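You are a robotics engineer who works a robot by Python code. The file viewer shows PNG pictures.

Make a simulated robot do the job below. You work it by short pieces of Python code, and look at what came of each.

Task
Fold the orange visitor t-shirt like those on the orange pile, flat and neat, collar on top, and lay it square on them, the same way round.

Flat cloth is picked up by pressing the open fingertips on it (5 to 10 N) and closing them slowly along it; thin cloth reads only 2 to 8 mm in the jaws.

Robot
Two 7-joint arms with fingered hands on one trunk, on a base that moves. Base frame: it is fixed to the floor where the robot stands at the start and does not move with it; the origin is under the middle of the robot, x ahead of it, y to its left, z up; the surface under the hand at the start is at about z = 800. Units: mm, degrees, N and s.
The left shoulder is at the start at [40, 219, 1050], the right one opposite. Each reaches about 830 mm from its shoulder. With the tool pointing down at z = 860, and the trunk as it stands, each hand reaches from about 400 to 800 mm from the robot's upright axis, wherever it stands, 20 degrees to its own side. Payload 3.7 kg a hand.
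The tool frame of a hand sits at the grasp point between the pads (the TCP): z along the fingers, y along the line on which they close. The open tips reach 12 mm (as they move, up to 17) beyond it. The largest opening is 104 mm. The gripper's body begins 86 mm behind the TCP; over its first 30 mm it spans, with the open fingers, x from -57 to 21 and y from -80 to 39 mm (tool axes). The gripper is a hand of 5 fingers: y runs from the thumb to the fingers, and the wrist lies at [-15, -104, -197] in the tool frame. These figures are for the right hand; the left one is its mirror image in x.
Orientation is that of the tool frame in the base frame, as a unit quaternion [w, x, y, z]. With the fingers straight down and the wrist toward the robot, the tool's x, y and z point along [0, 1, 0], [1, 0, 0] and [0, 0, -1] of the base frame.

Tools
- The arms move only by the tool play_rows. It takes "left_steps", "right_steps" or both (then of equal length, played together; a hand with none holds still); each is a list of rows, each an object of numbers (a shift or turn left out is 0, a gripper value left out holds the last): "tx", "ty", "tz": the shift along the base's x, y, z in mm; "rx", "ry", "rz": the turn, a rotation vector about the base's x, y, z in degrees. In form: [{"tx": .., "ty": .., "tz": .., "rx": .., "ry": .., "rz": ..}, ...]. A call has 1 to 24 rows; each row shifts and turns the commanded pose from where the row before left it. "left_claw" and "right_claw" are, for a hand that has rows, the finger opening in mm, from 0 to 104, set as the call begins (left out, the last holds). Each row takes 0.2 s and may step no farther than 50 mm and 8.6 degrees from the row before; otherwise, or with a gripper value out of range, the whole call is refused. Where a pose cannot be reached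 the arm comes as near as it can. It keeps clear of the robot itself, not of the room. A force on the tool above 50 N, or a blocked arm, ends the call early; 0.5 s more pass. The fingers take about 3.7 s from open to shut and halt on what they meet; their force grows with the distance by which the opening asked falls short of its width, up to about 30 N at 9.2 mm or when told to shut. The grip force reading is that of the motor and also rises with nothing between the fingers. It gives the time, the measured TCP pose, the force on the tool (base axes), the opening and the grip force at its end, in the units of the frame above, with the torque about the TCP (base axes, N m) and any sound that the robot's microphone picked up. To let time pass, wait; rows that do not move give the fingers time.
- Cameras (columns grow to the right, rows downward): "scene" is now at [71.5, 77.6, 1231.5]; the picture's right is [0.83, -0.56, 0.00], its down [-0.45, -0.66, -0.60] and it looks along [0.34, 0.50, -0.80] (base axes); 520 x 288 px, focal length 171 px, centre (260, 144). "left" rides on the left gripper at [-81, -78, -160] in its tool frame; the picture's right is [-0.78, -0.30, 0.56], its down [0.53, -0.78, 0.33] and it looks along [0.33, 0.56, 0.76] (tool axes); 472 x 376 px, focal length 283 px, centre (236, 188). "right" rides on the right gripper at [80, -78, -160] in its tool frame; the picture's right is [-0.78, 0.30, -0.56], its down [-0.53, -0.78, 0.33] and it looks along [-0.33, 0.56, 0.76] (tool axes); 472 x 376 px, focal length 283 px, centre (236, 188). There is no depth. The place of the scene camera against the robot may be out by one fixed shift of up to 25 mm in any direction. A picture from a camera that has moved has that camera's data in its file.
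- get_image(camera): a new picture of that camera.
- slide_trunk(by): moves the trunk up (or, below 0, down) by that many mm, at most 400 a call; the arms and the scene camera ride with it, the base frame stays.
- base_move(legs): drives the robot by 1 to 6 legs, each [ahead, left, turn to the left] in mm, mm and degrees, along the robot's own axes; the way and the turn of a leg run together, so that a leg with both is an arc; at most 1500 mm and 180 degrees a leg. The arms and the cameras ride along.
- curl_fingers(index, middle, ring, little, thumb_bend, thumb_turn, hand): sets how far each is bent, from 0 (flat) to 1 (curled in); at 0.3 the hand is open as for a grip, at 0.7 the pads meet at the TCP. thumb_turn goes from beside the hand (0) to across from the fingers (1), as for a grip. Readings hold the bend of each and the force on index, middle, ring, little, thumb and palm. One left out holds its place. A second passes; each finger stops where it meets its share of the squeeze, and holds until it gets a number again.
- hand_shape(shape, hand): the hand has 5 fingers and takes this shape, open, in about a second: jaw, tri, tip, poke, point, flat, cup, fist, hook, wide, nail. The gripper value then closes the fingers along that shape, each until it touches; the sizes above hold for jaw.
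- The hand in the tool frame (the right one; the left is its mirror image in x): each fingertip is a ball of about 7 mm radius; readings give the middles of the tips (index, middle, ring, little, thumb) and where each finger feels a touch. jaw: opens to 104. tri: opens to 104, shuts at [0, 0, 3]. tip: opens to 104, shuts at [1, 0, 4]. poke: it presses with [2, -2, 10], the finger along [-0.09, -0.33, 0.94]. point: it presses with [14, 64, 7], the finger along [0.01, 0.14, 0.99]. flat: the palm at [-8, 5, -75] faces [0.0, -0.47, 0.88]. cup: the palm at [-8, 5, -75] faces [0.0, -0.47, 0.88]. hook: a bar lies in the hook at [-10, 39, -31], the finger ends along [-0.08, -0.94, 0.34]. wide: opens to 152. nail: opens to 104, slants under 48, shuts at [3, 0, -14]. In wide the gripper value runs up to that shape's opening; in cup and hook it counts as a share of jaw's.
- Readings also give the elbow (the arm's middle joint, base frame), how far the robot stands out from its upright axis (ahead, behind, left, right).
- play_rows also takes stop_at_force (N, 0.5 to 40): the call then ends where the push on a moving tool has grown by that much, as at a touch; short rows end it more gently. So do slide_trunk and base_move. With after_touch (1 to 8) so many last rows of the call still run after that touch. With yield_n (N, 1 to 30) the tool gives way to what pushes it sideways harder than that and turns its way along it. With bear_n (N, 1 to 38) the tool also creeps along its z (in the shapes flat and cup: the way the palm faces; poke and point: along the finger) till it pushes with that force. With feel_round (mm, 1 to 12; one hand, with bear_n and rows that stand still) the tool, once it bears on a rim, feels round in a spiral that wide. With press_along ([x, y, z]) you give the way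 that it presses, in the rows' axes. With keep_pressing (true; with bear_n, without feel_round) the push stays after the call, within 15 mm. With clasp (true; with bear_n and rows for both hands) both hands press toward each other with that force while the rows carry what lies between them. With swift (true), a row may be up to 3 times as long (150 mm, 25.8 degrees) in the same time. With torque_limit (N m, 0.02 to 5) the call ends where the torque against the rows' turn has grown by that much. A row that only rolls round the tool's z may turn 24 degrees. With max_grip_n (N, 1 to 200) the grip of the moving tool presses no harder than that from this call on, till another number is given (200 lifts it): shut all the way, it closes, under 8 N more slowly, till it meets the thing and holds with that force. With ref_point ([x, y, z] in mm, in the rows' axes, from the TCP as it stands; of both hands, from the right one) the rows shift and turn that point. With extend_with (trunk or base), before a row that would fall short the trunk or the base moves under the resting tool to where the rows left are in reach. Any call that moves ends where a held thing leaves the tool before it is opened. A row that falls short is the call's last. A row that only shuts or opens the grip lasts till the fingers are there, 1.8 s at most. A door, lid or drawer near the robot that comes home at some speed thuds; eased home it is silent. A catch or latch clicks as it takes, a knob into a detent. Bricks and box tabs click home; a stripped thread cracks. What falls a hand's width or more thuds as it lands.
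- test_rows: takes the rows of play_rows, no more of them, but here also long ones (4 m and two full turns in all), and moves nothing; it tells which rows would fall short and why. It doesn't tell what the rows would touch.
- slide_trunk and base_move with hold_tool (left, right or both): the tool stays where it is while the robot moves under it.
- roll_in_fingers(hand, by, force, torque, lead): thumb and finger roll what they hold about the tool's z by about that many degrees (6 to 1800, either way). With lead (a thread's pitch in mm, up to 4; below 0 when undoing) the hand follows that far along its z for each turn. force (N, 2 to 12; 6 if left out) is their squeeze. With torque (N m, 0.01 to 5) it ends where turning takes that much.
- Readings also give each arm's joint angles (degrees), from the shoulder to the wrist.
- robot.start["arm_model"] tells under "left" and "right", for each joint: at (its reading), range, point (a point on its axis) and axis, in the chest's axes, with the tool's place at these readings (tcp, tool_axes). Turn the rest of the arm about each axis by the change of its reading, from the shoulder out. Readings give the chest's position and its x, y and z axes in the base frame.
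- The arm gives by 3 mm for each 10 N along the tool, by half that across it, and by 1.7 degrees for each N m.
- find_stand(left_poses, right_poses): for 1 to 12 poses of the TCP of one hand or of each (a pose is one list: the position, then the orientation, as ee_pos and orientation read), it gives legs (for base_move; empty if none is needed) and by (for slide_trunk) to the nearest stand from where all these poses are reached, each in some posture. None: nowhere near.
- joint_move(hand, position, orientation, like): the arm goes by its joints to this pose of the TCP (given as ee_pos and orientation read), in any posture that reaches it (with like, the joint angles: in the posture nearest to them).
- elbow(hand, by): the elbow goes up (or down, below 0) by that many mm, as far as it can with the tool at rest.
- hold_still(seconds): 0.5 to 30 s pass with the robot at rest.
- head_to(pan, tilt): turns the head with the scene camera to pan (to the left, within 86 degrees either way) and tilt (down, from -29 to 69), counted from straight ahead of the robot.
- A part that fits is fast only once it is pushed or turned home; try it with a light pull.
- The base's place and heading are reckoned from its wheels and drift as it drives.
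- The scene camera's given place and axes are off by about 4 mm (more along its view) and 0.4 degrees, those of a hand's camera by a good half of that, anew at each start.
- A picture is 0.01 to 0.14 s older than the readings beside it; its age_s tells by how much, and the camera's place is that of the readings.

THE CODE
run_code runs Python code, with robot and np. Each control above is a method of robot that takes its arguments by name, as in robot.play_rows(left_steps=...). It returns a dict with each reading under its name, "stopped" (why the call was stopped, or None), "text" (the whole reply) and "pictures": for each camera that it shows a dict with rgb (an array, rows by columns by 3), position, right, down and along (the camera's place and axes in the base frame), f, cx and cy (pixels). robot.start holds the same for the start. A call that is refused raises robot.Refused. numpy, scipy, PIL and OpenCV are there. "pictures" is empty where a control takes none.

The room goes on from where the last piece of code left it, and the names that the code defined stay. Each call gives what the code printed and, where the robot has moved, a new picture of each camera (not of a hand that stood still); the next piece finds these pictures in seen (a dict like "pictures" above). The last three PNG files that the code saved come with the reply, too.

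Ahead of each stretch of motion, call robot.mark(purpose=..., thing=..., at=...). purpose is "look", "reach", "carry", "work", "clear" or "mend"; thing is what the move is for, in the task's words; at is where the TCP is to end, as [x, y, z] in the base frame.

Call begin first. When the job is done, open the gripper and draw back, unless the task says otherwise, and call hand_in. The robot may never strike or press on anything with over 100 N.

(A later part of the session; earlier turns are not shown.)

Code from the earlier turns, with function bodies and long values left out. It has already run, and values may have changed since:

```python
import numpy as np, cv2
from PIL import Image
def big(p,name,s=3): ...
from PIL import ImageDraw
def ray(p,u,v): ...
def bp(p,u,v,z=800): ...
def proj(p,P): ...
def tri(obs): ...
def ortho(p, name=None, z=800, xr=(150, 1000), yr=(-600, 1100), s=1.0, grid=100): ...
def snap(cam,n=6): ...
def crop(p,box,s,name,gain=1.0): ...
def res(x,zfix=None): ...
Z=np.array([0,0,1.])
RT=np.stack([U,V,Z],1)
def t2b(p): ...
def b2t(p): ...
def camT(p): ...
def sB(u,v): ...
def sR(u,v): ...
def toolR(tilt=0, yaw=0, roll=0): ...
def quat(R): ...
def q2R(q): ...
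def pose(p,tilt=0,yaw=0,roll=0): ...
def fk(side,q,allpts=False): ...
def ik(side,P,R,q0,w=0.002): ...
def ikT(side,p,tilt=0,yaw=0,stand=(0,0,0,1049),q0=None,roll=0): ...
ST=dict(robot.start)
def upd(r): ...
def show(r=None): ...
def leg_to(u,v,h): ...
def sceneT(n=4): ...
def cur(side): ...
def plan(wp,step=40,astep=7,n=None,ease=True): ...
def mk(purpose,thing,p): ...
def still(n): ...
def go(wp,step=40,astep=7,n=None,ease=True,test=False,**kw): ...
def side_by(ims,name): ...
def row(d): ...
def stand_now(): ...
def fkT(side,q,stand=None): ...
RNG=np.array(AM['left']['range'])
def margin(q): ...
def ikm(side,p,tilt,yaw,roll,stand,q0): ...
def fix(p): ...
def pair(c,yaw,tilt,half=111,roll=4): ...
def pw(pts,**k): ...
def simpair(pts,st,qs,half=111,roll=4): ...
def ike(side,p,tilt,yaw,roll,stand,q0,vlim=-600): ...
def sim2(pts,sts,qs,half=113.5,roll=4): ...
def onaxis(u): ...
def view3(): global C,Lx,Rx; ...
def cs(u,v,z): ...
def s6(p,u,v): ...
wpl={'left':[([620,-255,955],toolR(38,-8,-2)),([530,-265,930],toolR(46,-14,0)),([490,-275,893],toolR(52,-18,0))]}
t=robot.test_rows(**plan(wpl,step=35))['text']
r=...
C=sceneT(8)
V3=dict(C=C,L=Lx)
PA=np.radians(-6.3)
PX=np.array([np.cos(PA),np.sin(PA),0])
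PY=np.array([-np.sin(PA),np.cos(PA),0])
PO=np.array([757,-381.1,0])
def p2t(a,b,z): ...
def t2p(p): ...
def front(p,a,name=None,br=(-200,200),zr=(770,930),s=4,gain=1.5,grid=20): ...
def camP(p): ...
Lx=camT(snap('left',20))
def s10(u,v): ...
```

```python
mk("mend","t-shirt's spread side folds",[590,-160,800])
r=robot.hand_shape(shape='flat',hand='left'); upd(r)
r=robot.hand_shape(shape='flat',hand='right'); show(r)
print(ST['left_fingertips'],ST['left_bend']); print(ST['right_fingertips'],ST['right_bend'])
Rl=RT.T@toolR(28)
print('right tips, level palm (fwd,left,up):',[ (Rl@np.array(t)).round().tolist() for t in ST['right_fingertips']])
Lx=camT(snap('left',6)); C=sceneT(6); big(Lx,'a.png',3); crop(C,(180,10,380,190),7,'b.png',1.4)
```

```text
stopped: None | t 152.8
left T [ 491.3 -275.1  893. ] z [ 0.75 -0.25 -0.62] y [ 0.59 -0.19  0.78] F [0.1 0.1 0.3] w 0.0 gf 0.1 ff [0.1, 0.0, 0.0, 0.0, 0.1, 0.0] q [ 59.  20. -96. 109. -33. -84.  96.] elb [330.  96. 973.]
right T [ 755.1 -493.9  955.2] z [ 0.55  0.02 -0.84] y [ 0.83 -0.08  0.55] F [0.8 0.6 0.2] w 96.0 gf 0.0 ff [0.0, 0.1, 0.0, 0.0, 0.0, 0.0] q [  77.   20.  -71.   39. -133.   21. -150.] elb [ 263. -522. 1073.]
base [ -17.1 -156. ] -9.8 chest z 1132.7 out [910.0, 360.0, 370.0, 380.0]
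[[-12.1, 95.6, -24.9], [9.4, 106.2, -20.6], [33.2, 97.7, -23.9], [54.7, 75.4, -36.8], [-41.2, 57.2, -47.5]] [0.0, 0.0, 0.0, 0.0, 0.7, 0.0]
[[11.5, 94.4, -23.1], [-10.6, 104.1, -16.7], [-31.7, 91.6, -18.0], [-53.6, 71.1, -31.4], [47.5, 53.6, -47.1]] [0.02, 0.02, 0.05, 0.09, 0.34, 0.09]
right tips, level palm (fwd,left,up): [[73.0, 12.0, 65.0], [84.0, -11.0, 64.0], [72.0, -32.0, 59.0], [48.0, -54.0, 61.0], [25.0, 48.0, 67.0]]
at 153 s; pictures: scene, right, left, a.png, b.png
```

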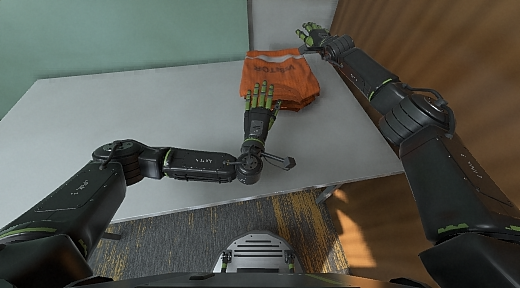

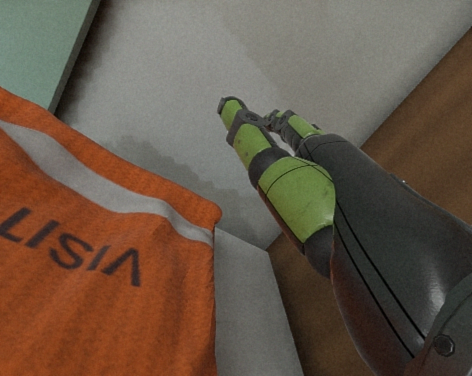

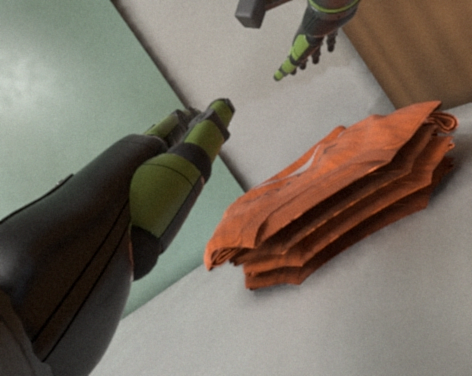

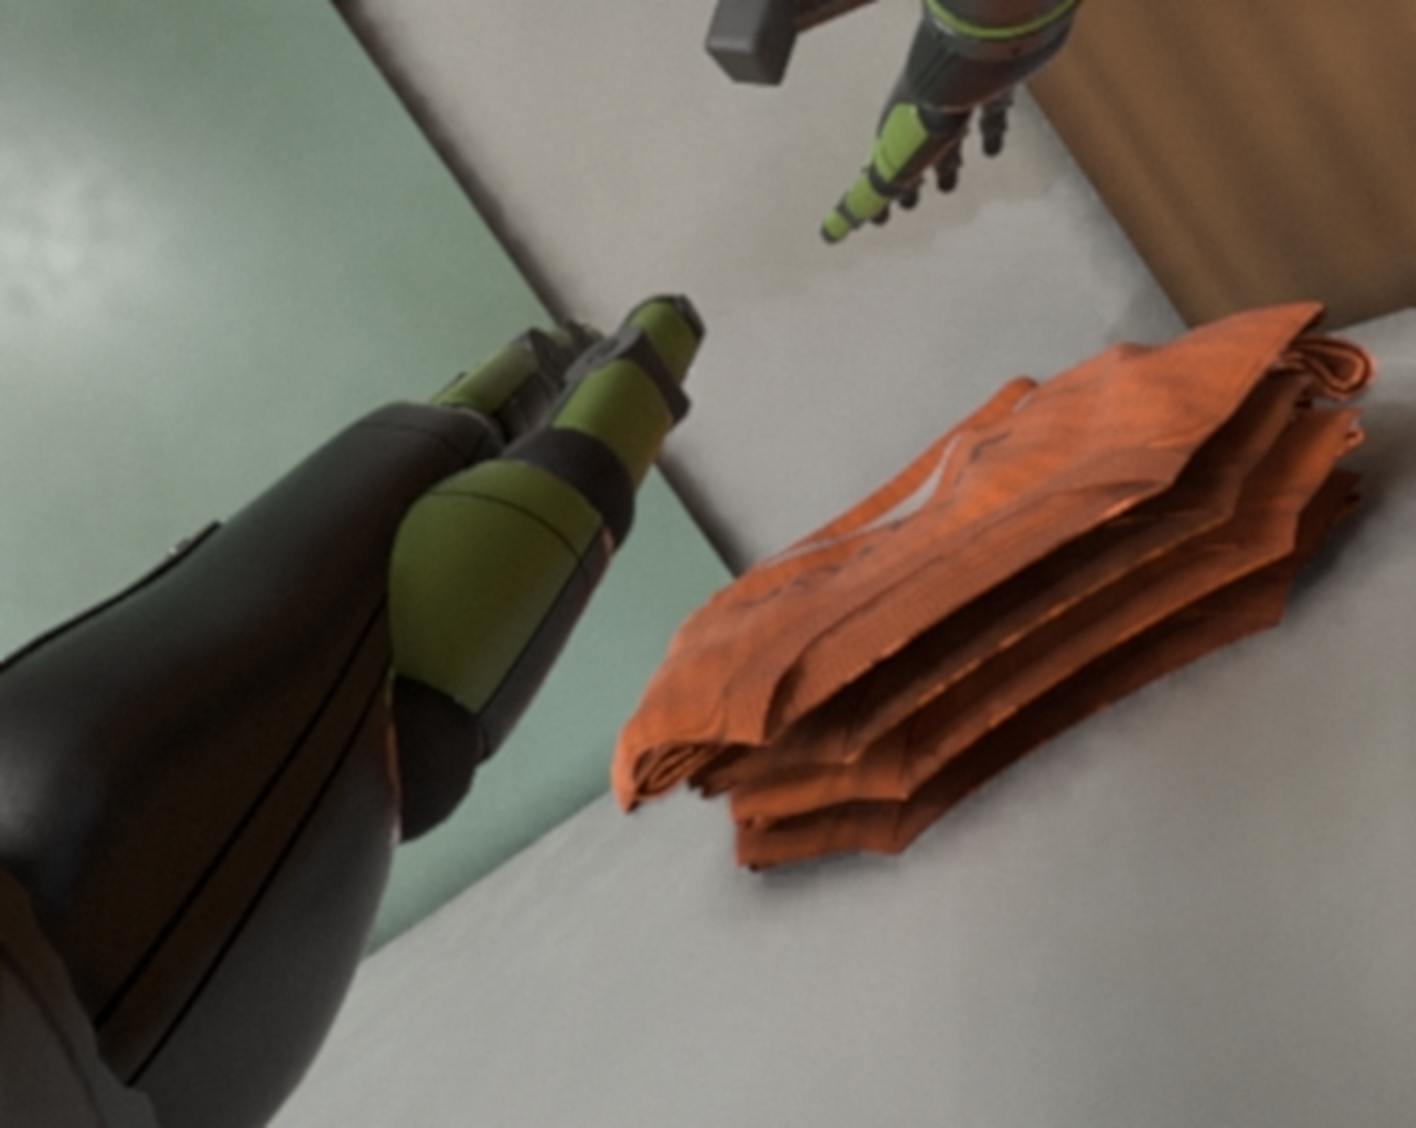

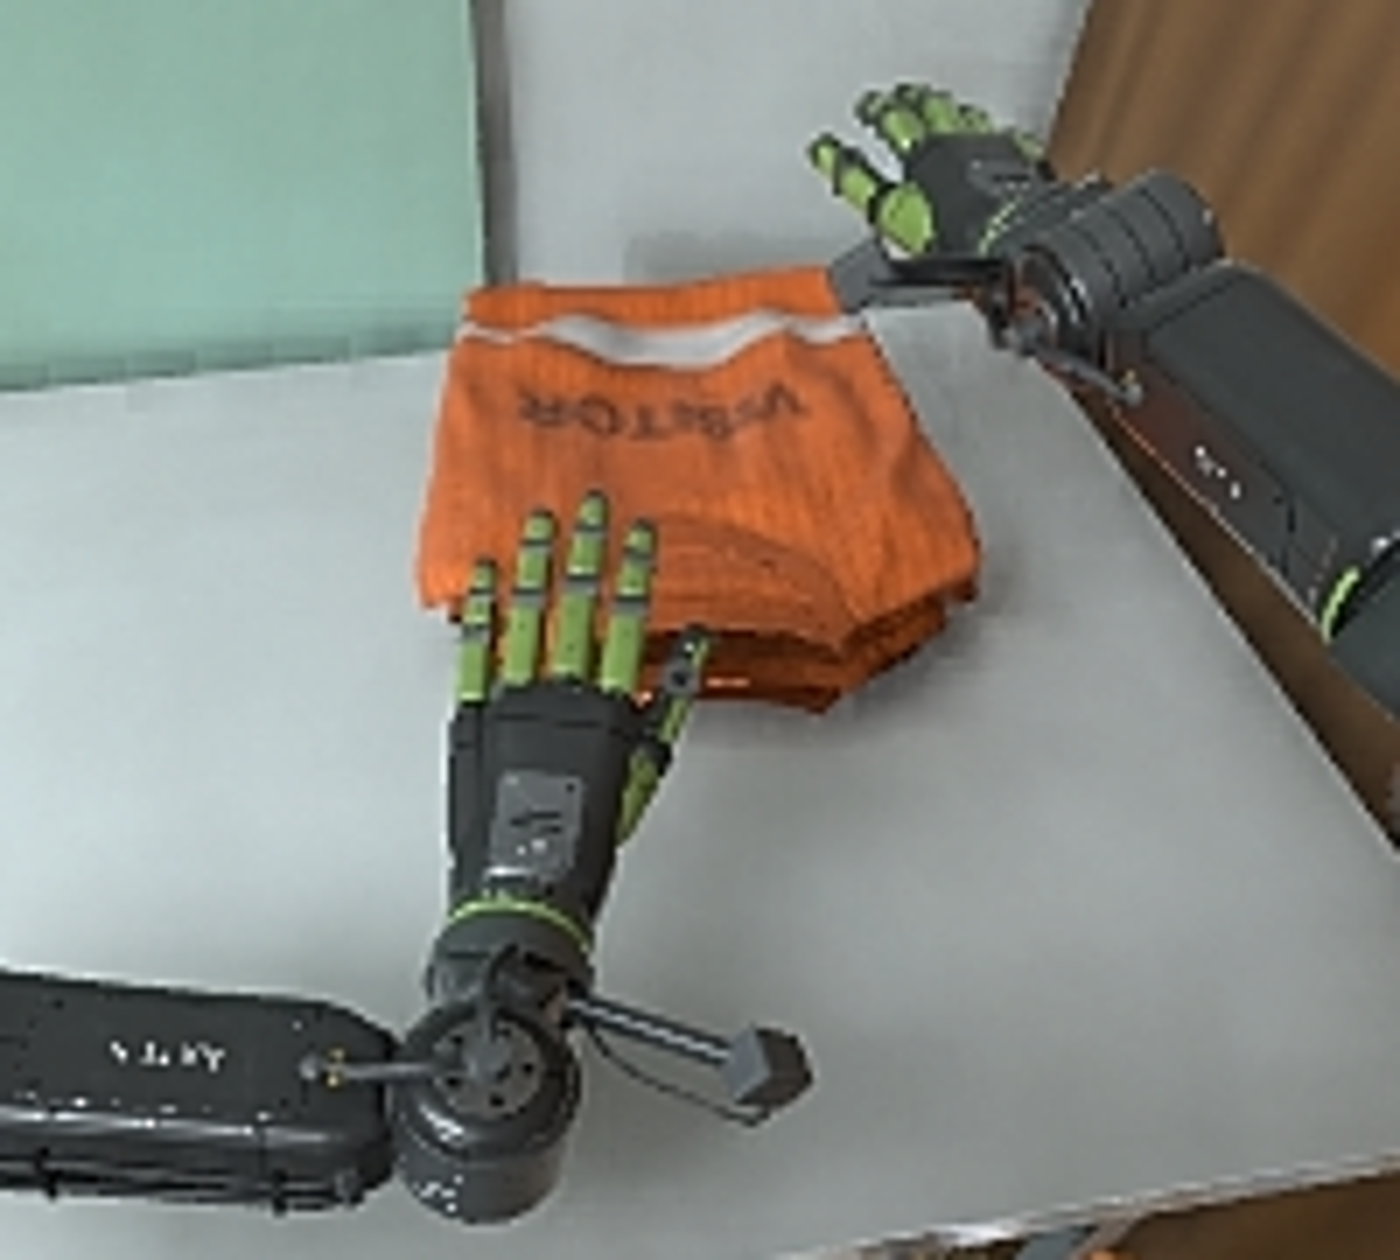

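```python
view3()
print(ST.keys())
for s in ['left','right']:
    print(s, cur(s))
```

```text
dict_keys(['stopped', 'text', 'clock', 'left_ee_pos', 'left_orientation', 'left_force', 'left_moment', 'left_gripper_width', 'left_grip_force', 'left_shape', 'left_bend', 'left_finger forces', 'left_fingertips', 'left_joint angles', 'left_elbow', 'right_ee_pos', 'right_orientation', 'right_force', 'right_moment', 'right_gripper_width', 'right_grip_force', 'right_shape', 'right_bend', 'right_finger forces', 'right_fingertips', 'right_joint angles', 'right_elbow', 'trunk travel left (down, up)', 'robot x, y, heading', 'stands out', 'chest position', 'chest axes', 'head pan, tilt', 'pictures', 'arm_model', "left joints allow a turn about the tool's z of", "right joints allow a turn about the tool's z of", 'left_mean force', 'right_mean force', 'right hand out of reach, approached as far as the arm can', 'left hand out of reach, approached as far as the arm can'])
left (array([ 491.32326993, -275.07999641,  893.        ]), array([[-0.00952196,  0.61950323,  0.78493635],
       [ 0.99995003,  0.00828874,  0.00558846],
       [-0.00304407,  0.78495034, -0.6195512 ]]))
right (array([ 755.09192462, -493.94302847,  955.2       ]), array([[-0.26634555,  0.81583527,  0.51329607],
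       [ 0.96187805,  0.19068575,  0.19603458],
       [ 0.06205368,  0.54594117, -0.83552234]]))
at 153 s; pictures: a.png, b.png
```

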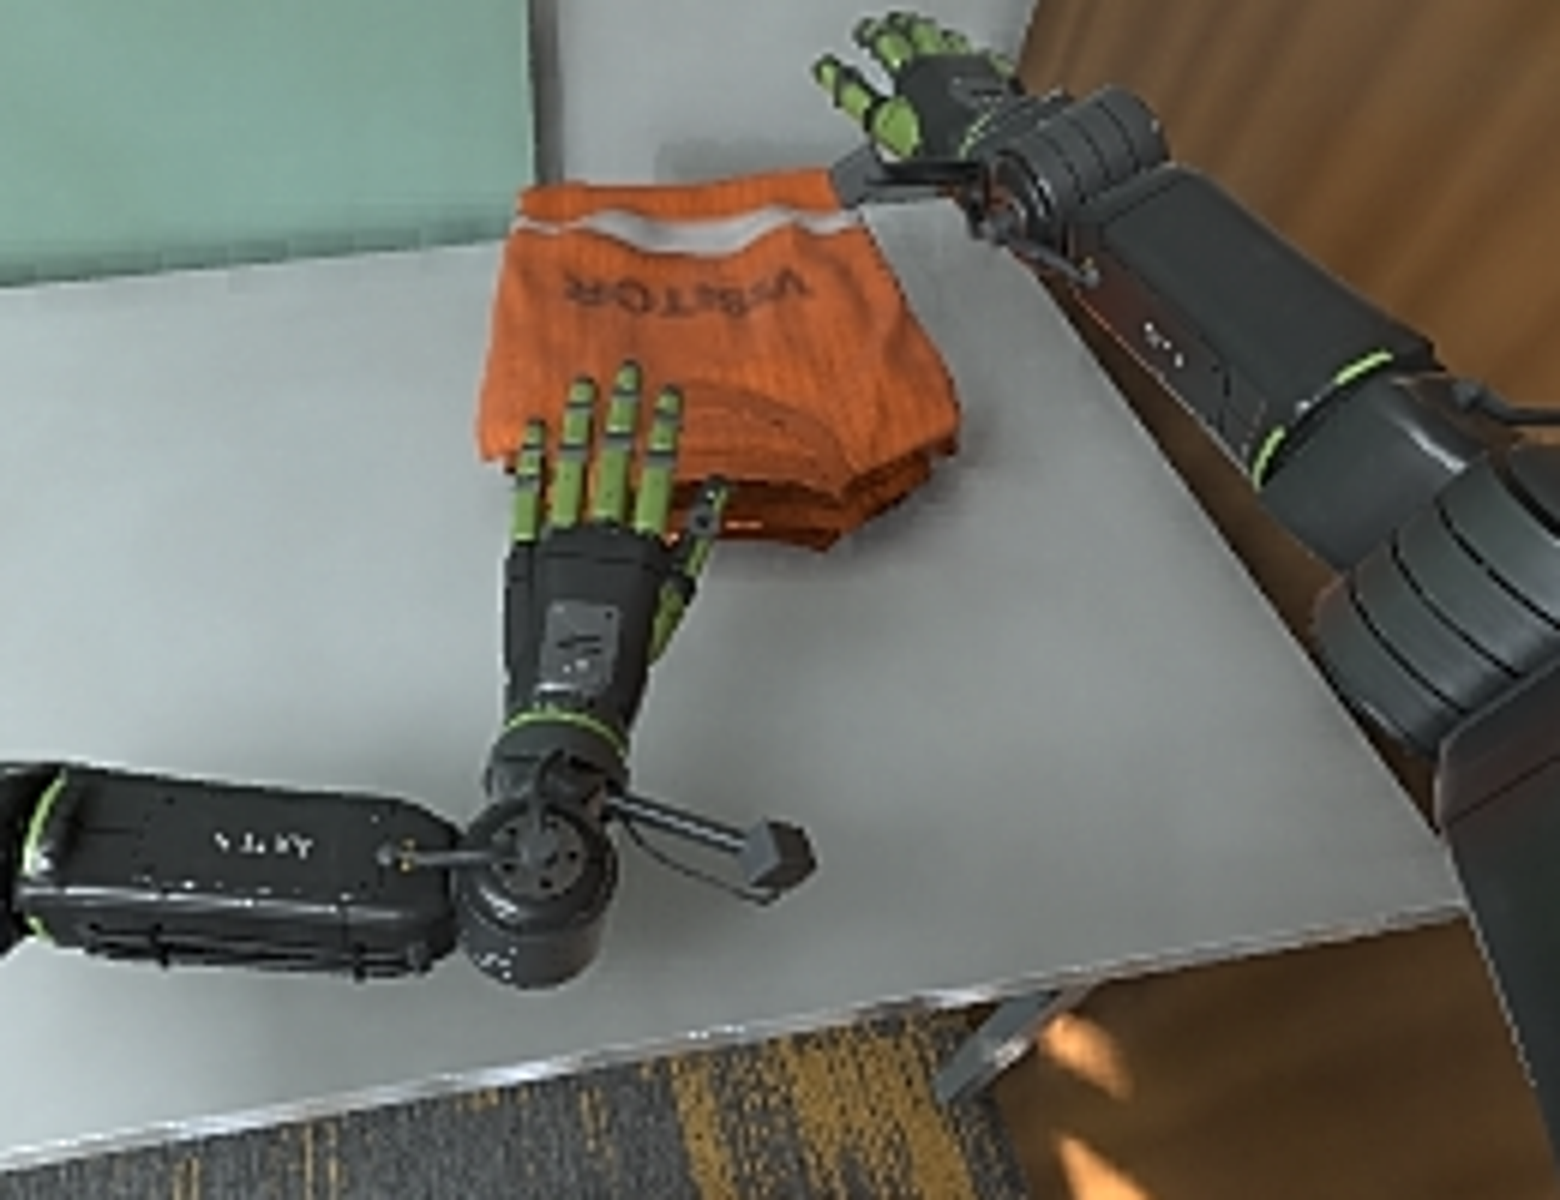

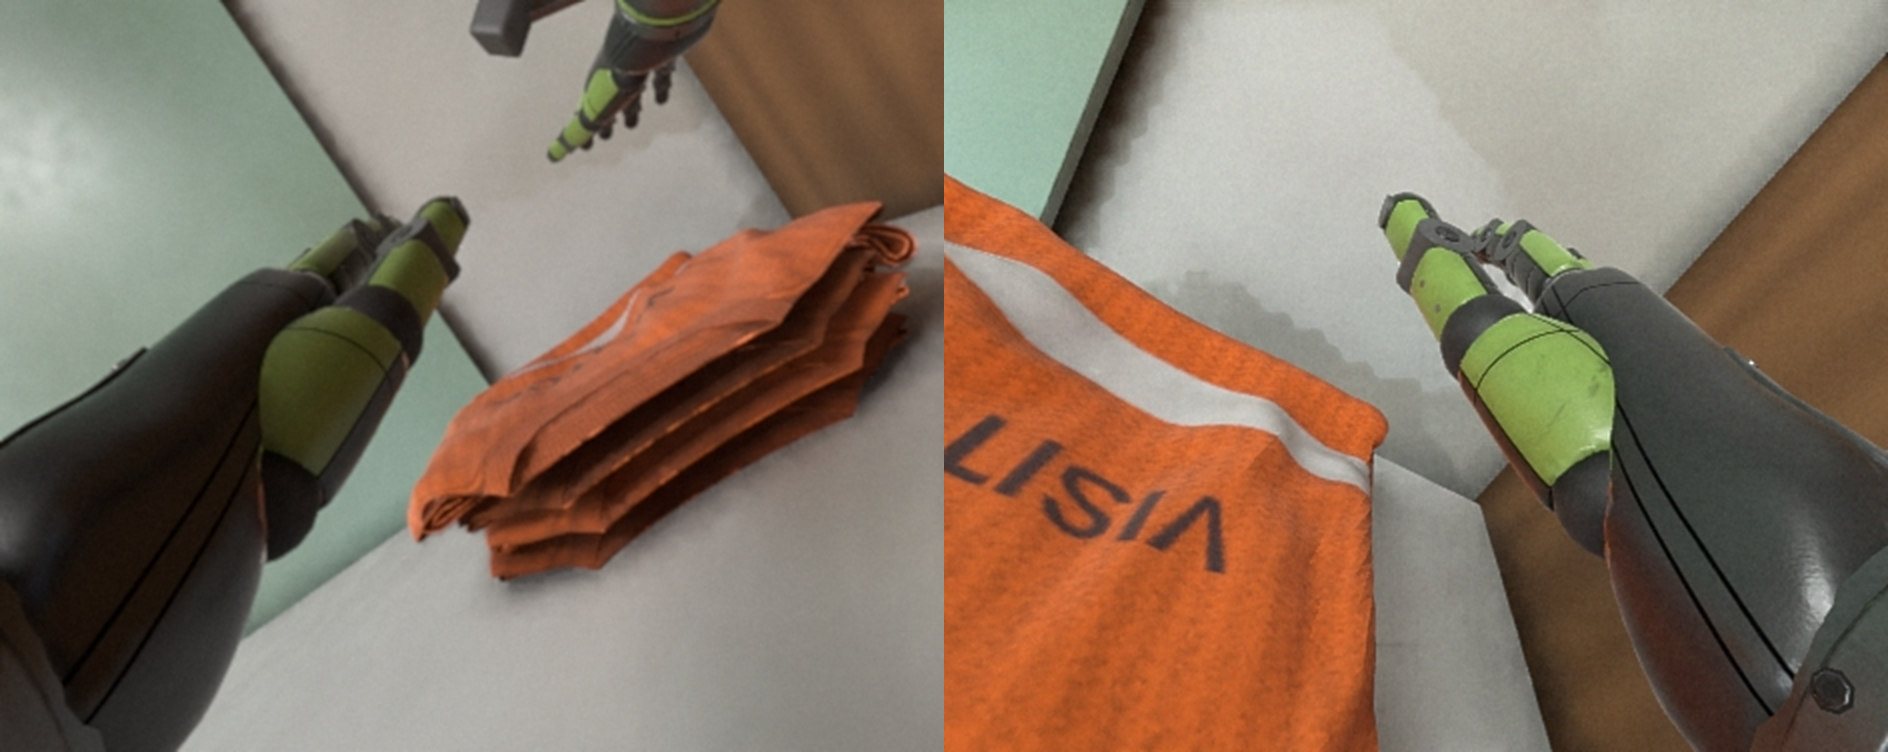

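```python
Lx=camT(snap('left',8)); C=sceneT(8)
front(Lx,-125,'a.png',br=(-210,210),zr=(780,930),s=4)
ortho(camP(C),'b.png',z=865,xr=(-230,230),yr=(-230,230),s=2.5,grid=50)
print(ST['left_fingertips'],ST['right_fingertips'],ST['left_joint angles'],ST['right_joint angles'],ST['left_bend'],ST['right_bend'])
print(t2p(Lx['position']),t2p(C['position']))
```

```text
[[-12.1, 95.6, -24.9], [9.4, 106.2, -20.6], [33.2, 97.7, -23.9], [54.7, 75.4, -36.8], [-41.2, 57.2, -47.5]] [[11.5, 94.4, -23.1], [-10.6, 104.1, -16.7], [-31.7, 91.6, -18.0], [-53.6, 71.1, -31.4], [47.5, 53.6, -47.1]] [58.6, 20.2, -96.2, 109.3, -33.1, -84.1, 95.5] [77.4, 20.1, -71.4, 39.1, -133.2, 21.2, -150.0] [0.0, 0.0, 0.0, 0.0, 0.7, 0.0] [0.02, 0.02, 0.05, 0.09, 0.34, 0.09]
[-462.38662128   32.59289565  931.2       ] [-681.64529166  118.83365228 1327.24399018]
at 153 s; pictures: a.png, b.png
```

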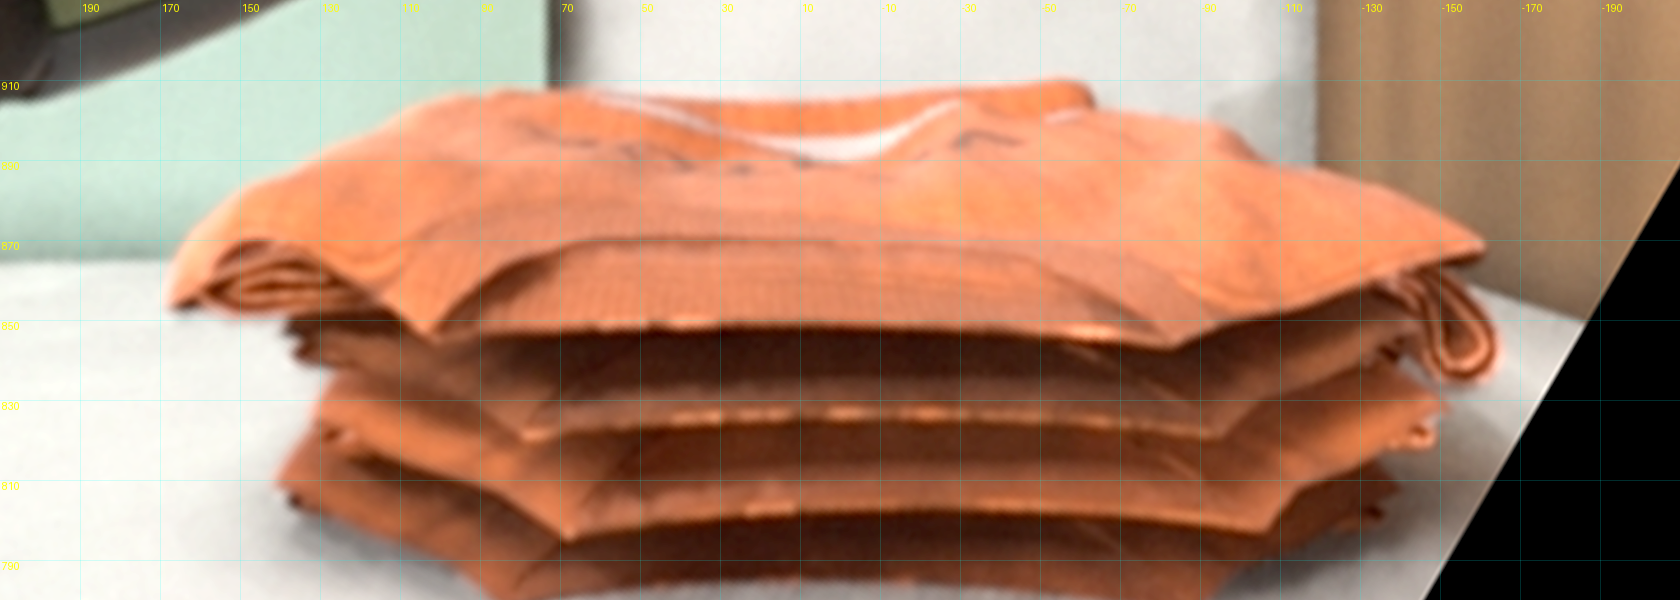

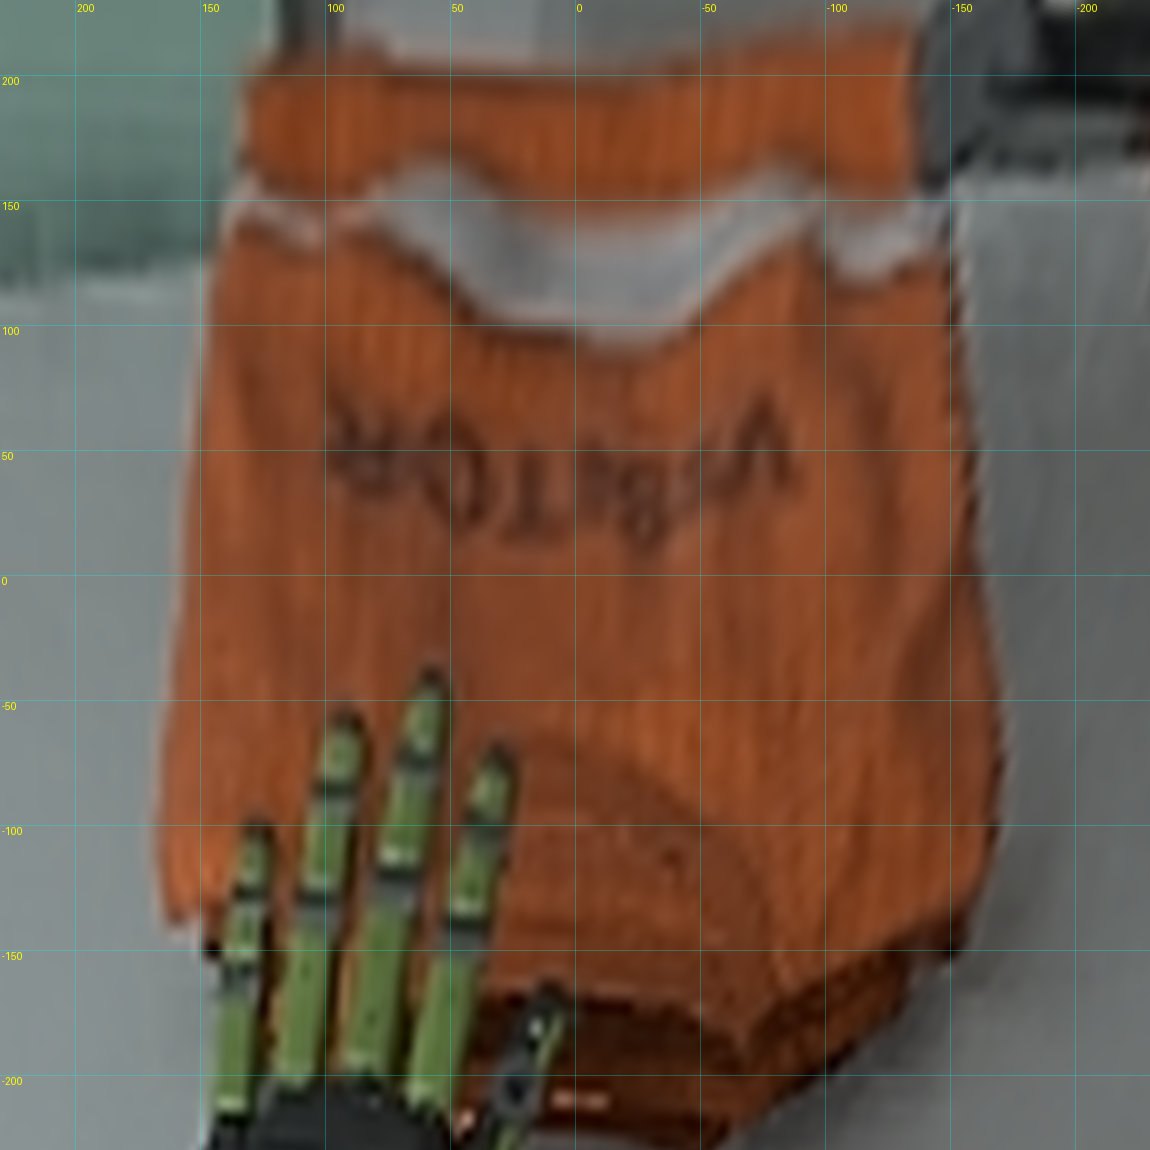

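```python
TIP={'left':np.array([[-12.1,95.6,-24.9],[9.4,106.2,-20.6],[33.2,97.7,-23.9],[54.7,75.4,-36.8],[-41.2,57.2,-47.5]])}
TIP['right']=TIP['left']*[-1,1,1]
def fp(side,a,b,z,tilt,toe,roll=0):
    yaw=-6.3+(toe if side=='right' else -toe); R=toolR(tilt,yaw,roll); RTt=RT.T@R
    return p2t(a,b,z)-RTt@TIP[side][0],R,yaw
def tipsP(side,p=None,R=None):
    if p is None: p,R=cur(side)
    return np.array([t2p(p+RT.T@R@t) for t in TIP[side]])
print(RNG)
st=stand_now(); print(st)
for side,sg,toes in (('right',-1,(0,8,15)),('left',1,(15,25,35))):
  for toe in toes:
    for tilt in (28,20):
      q=np.array(ST[side+'_joint angles'],float)
      for b in (215,130):
        p,R,yaw=fp(side,-55,sg*b,862,tilt,toe)
        q,e=ike(side,p,tilt,yaw,0,st,q)
        pts=fkT(side,q,st)[2]
        print(side,toe,tilt,b,p.round(),q.round(),'e%.0f m%.0f'%(e,margin(q)),'elb',pts[3].round(),'wr',pts[5].round(),'thumb',tipsP(side,p,R)[4].round())
```

```text
[[ -66.  170.]
 [ -23.  147.]
 [-147.  147.]
 [   2.  144.]
 [-164.  164.]
 [-115.  115.]
 [-172.  172.]]
(np.float64(-14.69113203193271), np.float64(-159.96959285945664), -9.8, np.float64(1132.7))
right 0 28 215 [ 605. -593.  795.] [  38.   36.  -35.   70. -153.   26. -157.] e0 m11 elb [ 127. -591.  935.] wr [ 420. -587.  920.] thumb [-100. -186.  864.]
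right 0 28 130 [ 614. -508.  795.] [  31.   19.  -16.   75. -163.   37. -171.] e10 m1 elb [ 139. -508.  883.] wr [ 430. -514.  921.] thumb [-100. -101.  864.]
right 0 20 215 [ 597. -592.  806.] [  43.   39.  -39.   71. -145.   37. -160.] e0 m12 elb [ 137. -602.  956.] wr [ 430. -589.  955.] thumb [ -99. -186.  870.]
right 0 20 130 [ 606. -507.  806.] [  52.   38.  -61.   77. -158.   40. -132.] e0 m6 elb [ 164. -600.  981.] wr [ 440. -504.  955.] thumb [ -99. -101.  870.]
right 8 28 215 [ 606. -603.  795.] [  54.   46.  -68.   63. -127.   11. -161.] e0 m11 elb [ 140. -630. 1002.] wr [ 422. -623.  920.] thumb [-103. -192.  864.]
right 8 28 130 [ 616. -519.  795.] [  42.   36.  -46.   72. -152.   25. -154.] e0 m12 elb [ 143. -587.  944.] wr [ 431. -539.  920.] thumb [-103. -107.  864.]
right 8 20 215 [ 598. -603.  806.] [  65.   48.  -81.   65. -117.   18. -162.] e0 m10 elb [ 152. -640. 1039.] wr [ 433. -623.  955.] thumb [-102. -192.  870.]
right 8 20 130 [ 607. -519.  806.] [  49.   38.  -54.   74. -143.   34. -155.] e0 m17 elb [ 156. -601.  973.] wr [ 442. -539.  955.] thumb [-102. -107.  870.]
right 15 28 215 [ 609. -612.  795.] [  86.   40. -136.   55. -101.  -19. -146.] e0 m11 elb [ 200. -618. 1101.] wr [ 428. -655.  920.] thumb [-106. -198.  864.]
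right 15 28 130 [ 618. -527.  795.] [  92.   32. -146.   63.  -66.  -21. -171.] e10 m1 elb [ 232. -586. 1123.] wr [ 444. -580.  920.] thumb [-106. -113.  864.]
right 15 20 215 [ 600. -613.  806.] [  84.   47. -117.   64.  -90.    2. -171.] e19 m1 elb [ 173. -640. 1099.] wr [ 429. -634.  955.] thumb [-105. -198.  870.]
right 15 20 130 [ 610. -529.  806.] [  65.   44.  -81.   68. -120.   20. -161.] e0 m11 elb [ 170. -624. 1032.] wr [ 448. -568.  955.] thumb [-105. -113.  870.]
left 15 28 215 [ 663. -124.  795.] [ 70.  36. -99.  80.  -3. -33.  95.] e0 m48 elb [ 337.  173. 1040.] wr [496. -42. 920.] thumb [-106.  198.  864.]
left 15 28 130 [ 653. -208.  795.] [ 70.  24. -99.  76.   0. -40.  94.] e0 m47 elb [ 354.  111. 1030.] wr [ 487. -127.  920.] thumb [-106.  113.  864.]
left 15 20 215 [ 655. -121.  806.] [  76.   36. -102.   82.   19.  -34.   80.] e0 m45 elb [ 345.  173. 1065.] wr [506. -46. 956.] thumb [-105.  198.  870.]
left 15 20 130 [ 645. -205.  806.] [  75.   25. -101.   77.   19.  -41.   82.] e0 m46 elb [ 362.  110. 1055.] wr [ 496. -131.  956.] thumb [-105.  113.  870.]
left 25 28 215 [ 670. -113.  795.] [  74.   38. -106.   75.  -11.  -17.  103.] e0 m41 elb [ 339.  181. 1058.] wr [520.  -4. 920.] thumb [-108.  207.  864.]
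left 25 28 130 [ 661. -198.  795.] [  76.   27. -108.   72.   -4.  -25.  101.] e0 m39 elb [ 360.  123. 1056.] wr [511. -89. 920.] thumb [-108.  122.  864.]
left 25 20 215 [ 663. -109.  806.] [  89.   34. -125.   76.    8.  -15.  101.] e0 m22 elb [ 357.  163. 1119.] wr [529. -10. 956.] thumb [-107.  207.  870.]
left 25 20 130 [ 653. -193.  806.] [  89.   23. -125.   74.   14.  -22.  101.] e0 m22 elb [ 374.  101. 1118.] wr [520. -94. 956.] thumb [-107.  122.  870.]
left 35 28 215 [ 679. -104.  795.] [ 70.  38. -98.  66. -23.   1. 106.] e0 m49 elb [ 334.  183. 1044.] wr [550.  29. 920.] thumb [-108.  217.  864.]
left 35 28 130 [ 670. -189.  795.] [  75.   28. -107.   65.  -16.   -8.  107.] e0 m40 elb [ 357.  130. 1054.] wr [541. -55. 920.] thumb [-108.  132.  864.]
left 35 20 215 [673. -99. 806.] [ 55.  36. -60.  68.  71. -29. -12.] e0 m59 elb [311. 177. 987.] wr [558.  22. 956.] thumb [-108.  216.  870.]
left 35 20 130 [ 663. -183.  806.] [ 55.  25. -59.  67.  54. -32.   3.] e0 m48 elb [324. 125. 973.] wr [549. -63. 956.] thumb [-108.  131.  870.]
at 153 s; pictures: none, as the robot has not moved
```

```python
print(tipsP('left').round(),tipsP('right').round())
TL,TOEL,TOER=24,15,3
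pl,Rl,_=fp('left',-50,208,895,TL,TOEL); pr,Rr,_=fp('right',-50,-214,895,TL,TOER)
pl1,Rl1,_=fp('left',-85,185,940,32,TOEL); pr1,Rr1,_=fp('right',-15,-195,950,27,TOER)
wp={'left':[(pl1,Rl1),(pl,Rl)],'right':[(pr1,Rr1),(pr,Rr)]}
# worst-case elbow for the right arm over all swivels
st=stand_now(); q=np.array(ST['right_joint angles'],float); pts=fkT('right',q,st)[2]
S,E,W=pts[1],pts[3],pts[5]; L1=np.linalg.norm(E-S); L2=np.linalg.norm(W-E)
q2,e=ike('right',pr,TL,-6.3+TOER,0,st,q); W2=fkT('right',q2,st)[2][5]
d=np.linalg.norm(W2-S); n=(W2-S)/d; x=(d*d+L1*L1-L2*L2)/(2*d); r=np.sqrt(L1*L1-x*x)
print(L1,L2,d,r,'worst elbow v',(S+n*x)[1]-r*np.sqrt(1-n[1]**2),q2.round(),W2.round())
go(wp,step=35,test=True)
```

```text
[[-239.   57.  984.]
 [-225.   76.  989.]
 [-228.  100.  984.]
 [-247.  126.  975.]
 [-286.   36.  967.]] [[  76. -101. 1029.]
 [  89. -122. 1030.]
 [  81. -146. 1026.]
 [  57. -169. 1024.]
 [  30.  -75. 1029.]]
317.821079822334 293.4721273853757 519.0781259206511 161.251297744318 worst elbow v -645.5376111450596 [  46.   42.  -43.   71. -139.   32. -163.] [ 430. -601.  971.]
9 rows: every row is in reach
left fingertips at the last pose, as now bent (base frame): [[745.0, 73.0, 896.0], [757.0, 94.0, 895.0], [749.0, 117.0, 896.0], [725.0, 141.0, 897.0], [699.0, 46.0, 900.0]]
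right fingertips at the last pose, as now bent (base frame): [[835.0, -340.0, 893.0], [852.0, -360.0, 892.0], [847.0, -383.0, 888.0], [829.0, -411.0, 892.0], [781.0, -320.0, 898.0]]
at 153 s; pictures: scene
```

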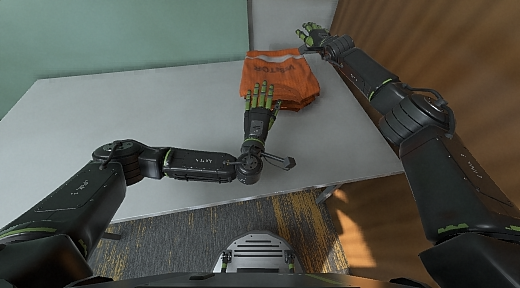

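```python
pl2,Rl2,_=fp('left',-50,204,861,TL,TOEL); pr2,Rr2,_=fp('right',-50,-213,860,TL,TOER)
wp={'left':[(pl1,Rl1),(pl,Rl),(pl2,Rl2)],'right':[(pr1,Rr1),(pr,Rr),(pr2,Rr2)]}
mk('mend','side folds of the orange visitor t-shirt',pr2)
go(wp,step=32)
TIP['left']=np.array(ST['left_fingertips']); TIP['right']=np.array(ST['right_fingertips'])
print(ST['left_bend'],ST['right_bend']); print(tipsP('left').round(),tipsP('right').round())
view3()
```

```text
stopped: None | t 156.3
left T [ 661.7 -133.3  799.3] z [ 0.39 -0.15 -0.91] y [ 0.85 -0.33  0.41] F [0.  0.1 0.2] w 0.0 gf 0.0 ff [0.0, 0.1, 0.0, 0.0, 0.1, 0.0] q [ 71.  34. -98.  80.   8. -34.  85.] elb [ 340.  167. 1045.]
right T [ 607.2 -596.   798.2] z [ 0.41 -0.02 -0.91] y [ 0.91 -0.05  0.41] F [0.7 0.5 0.1] w 0.0 gf 0.0 ff [0.0, 0.1, 0.1, 0.0, 0.0, 0.1] q [  57.   46.  -71.   66. -144.   19. -140.] elb [ 146. -626. 1013.]
base [ -17.1 -156. ] -9.8 chest z 1134.2 out [790.0, 360.0, 450.0, 500.0]
[0.0, 0.0, 0.0, 0.0, 0.7, 0.0] [0.0, 0.01, 0.0, 0.0, 0.7, 0.0]
[[ -51.  204.  861.]
 [ -34.  222.  862.]
 [ -37.  247.  861.]
 [ -55.  274.  863.]
 [-101.  188.  866.]] [[ -49. -214.  859.]
 [ -37. -237.  859.]
 [ -45. -258.  860.]
 [ -69. -282.  861.]
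 [ -95. -188.  865.]]
at 156 s; pictures: scene, right, left, a.png, b.png
```

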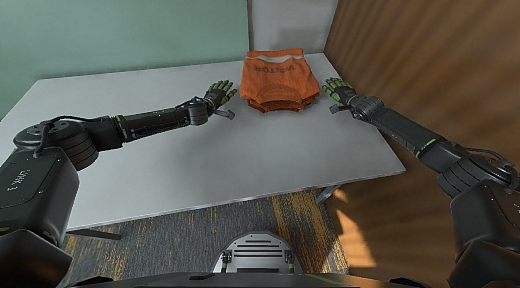

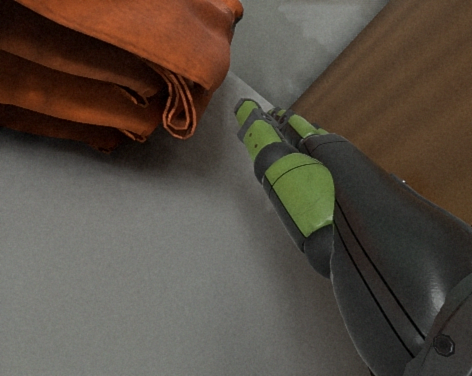

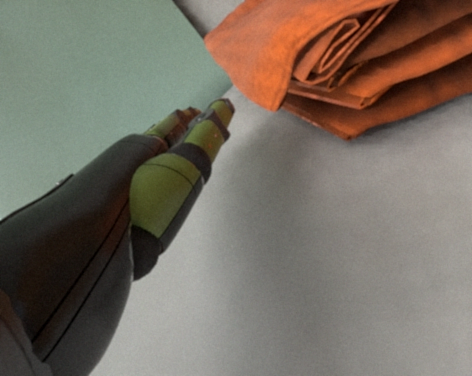

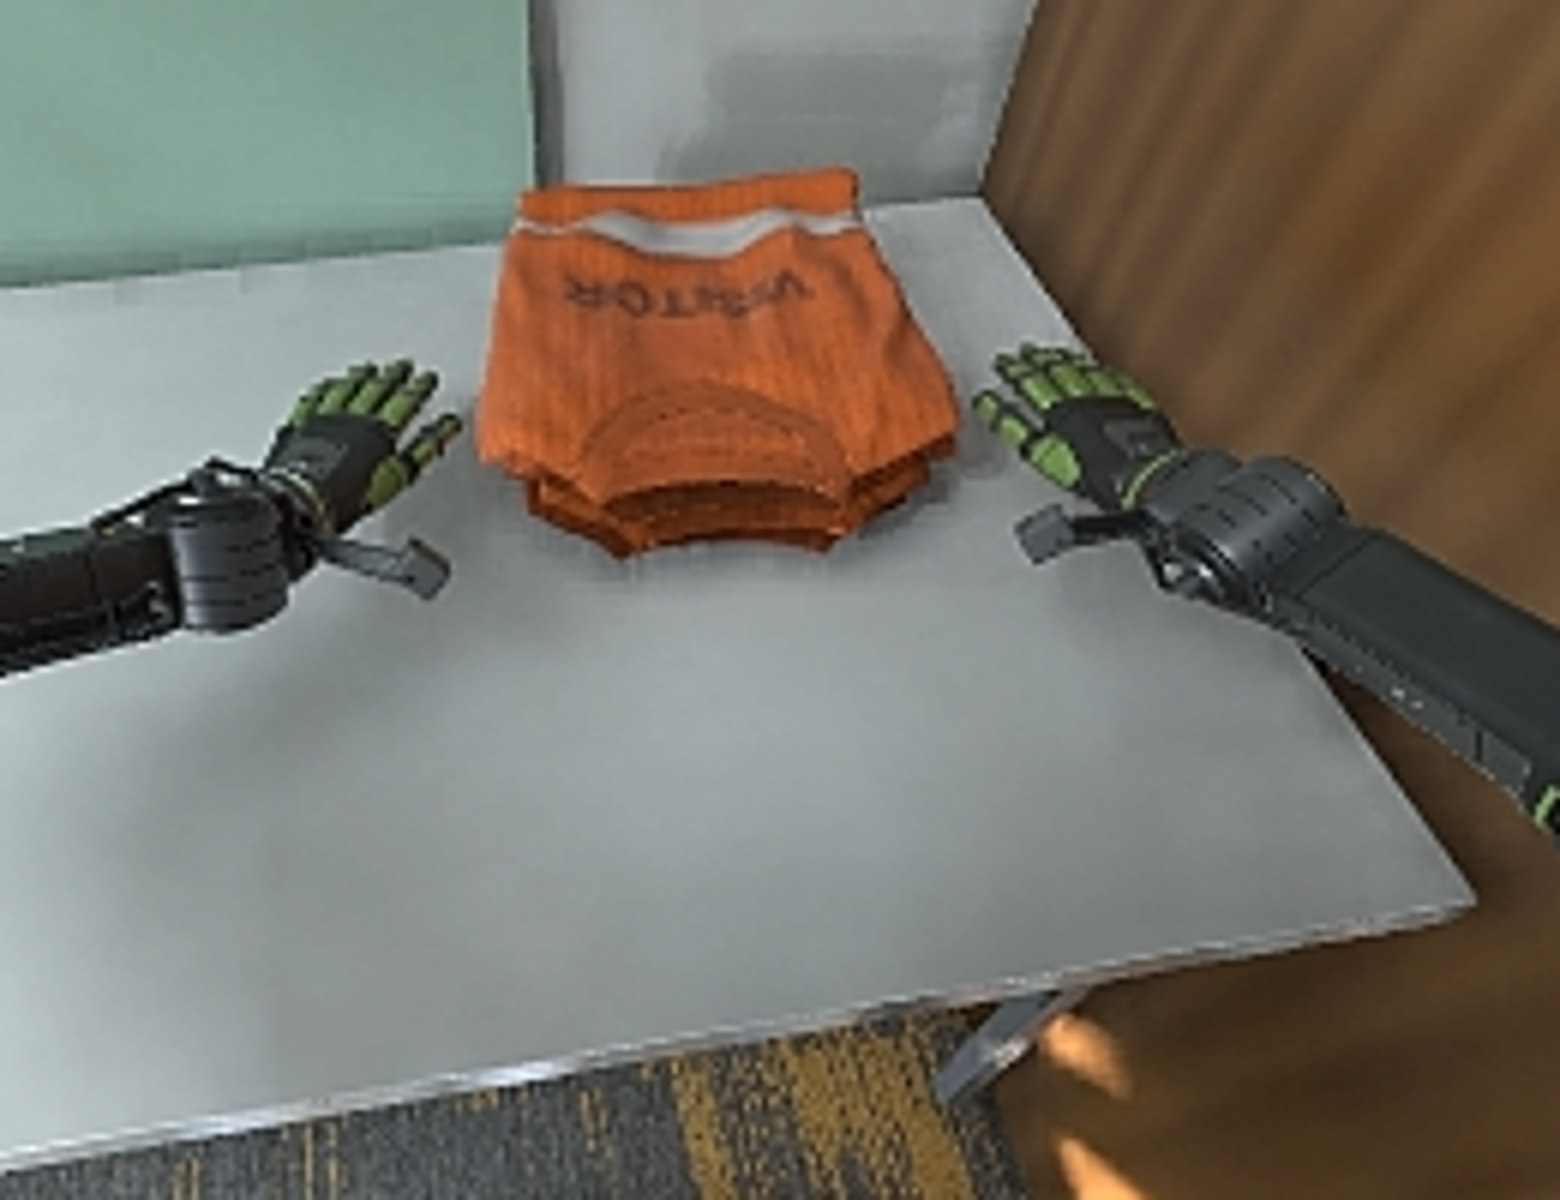

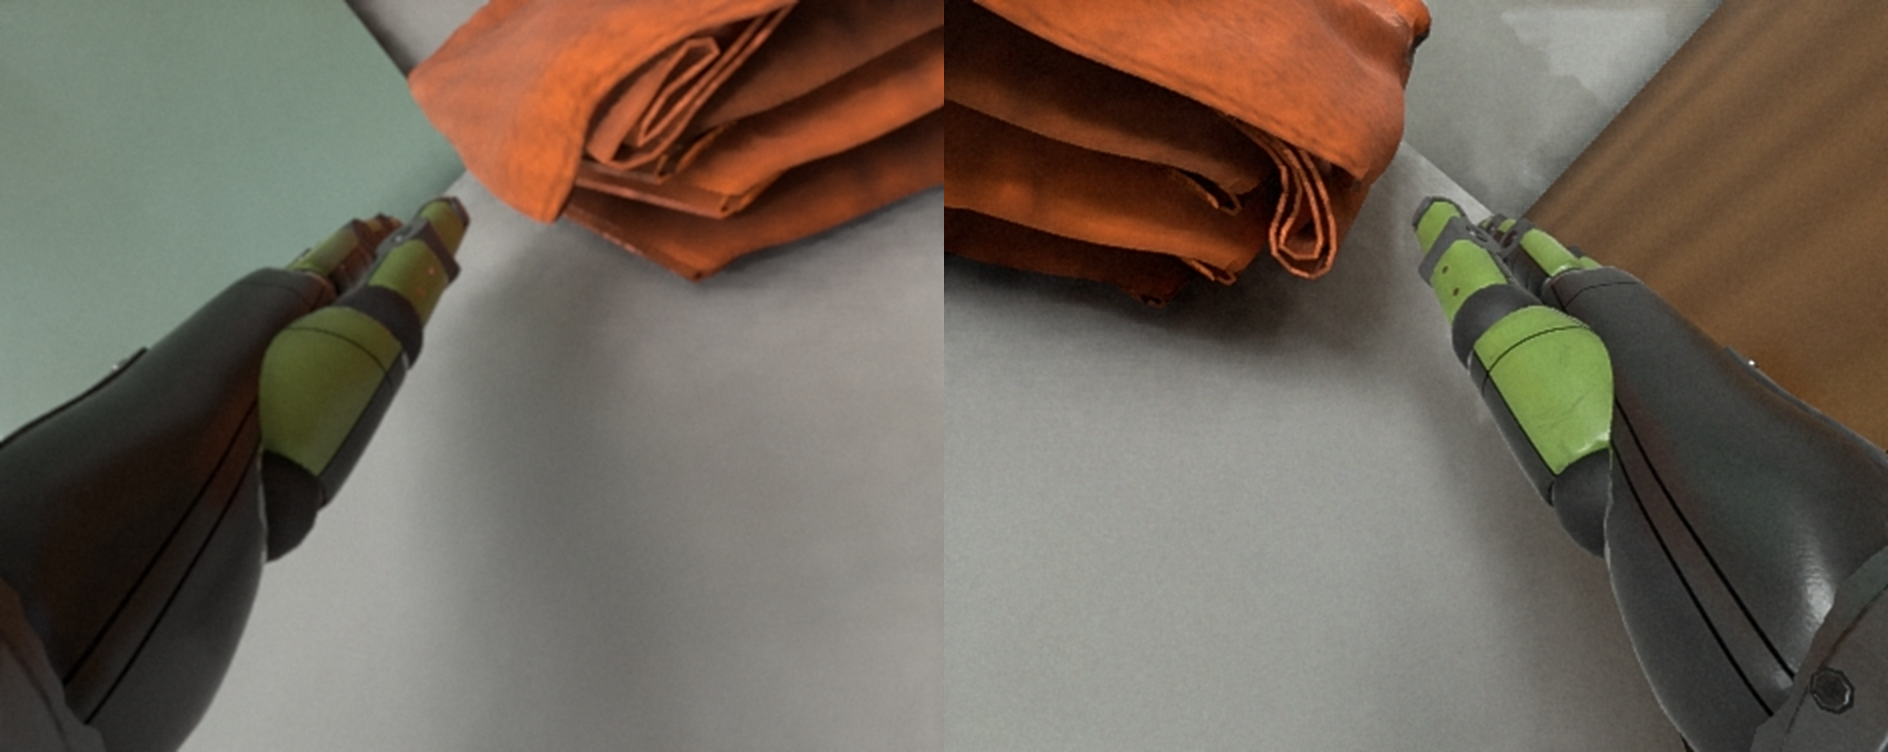

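```python
def fronts(a=-115,name='a.png'):
    A=front(Lx,a,br=(70,230),zr=(800,920),s=5,gain=1.4,grid=10); B=front(Rx,a,br=(-230,-70),zr=(800,920),s=5,gain=1.9,grid=10)
    side_by([A,B],name)
Lx=camT(snap('left',6)); Rx=camT(snap('right',6))
fronts(-120,'a.png'); fronts(-97,'b.png')
print(t2p(Lx['position']),t2p(Rx['position']))
L0,R0x,C0=Lx,Rx,sceneT(6)
```

```text
[-275.20935978  193.51226297  913.3       ] [-266.31202212 -157.64372428  910.7       ]
at 156 s; pictures: a.png, b.png
```

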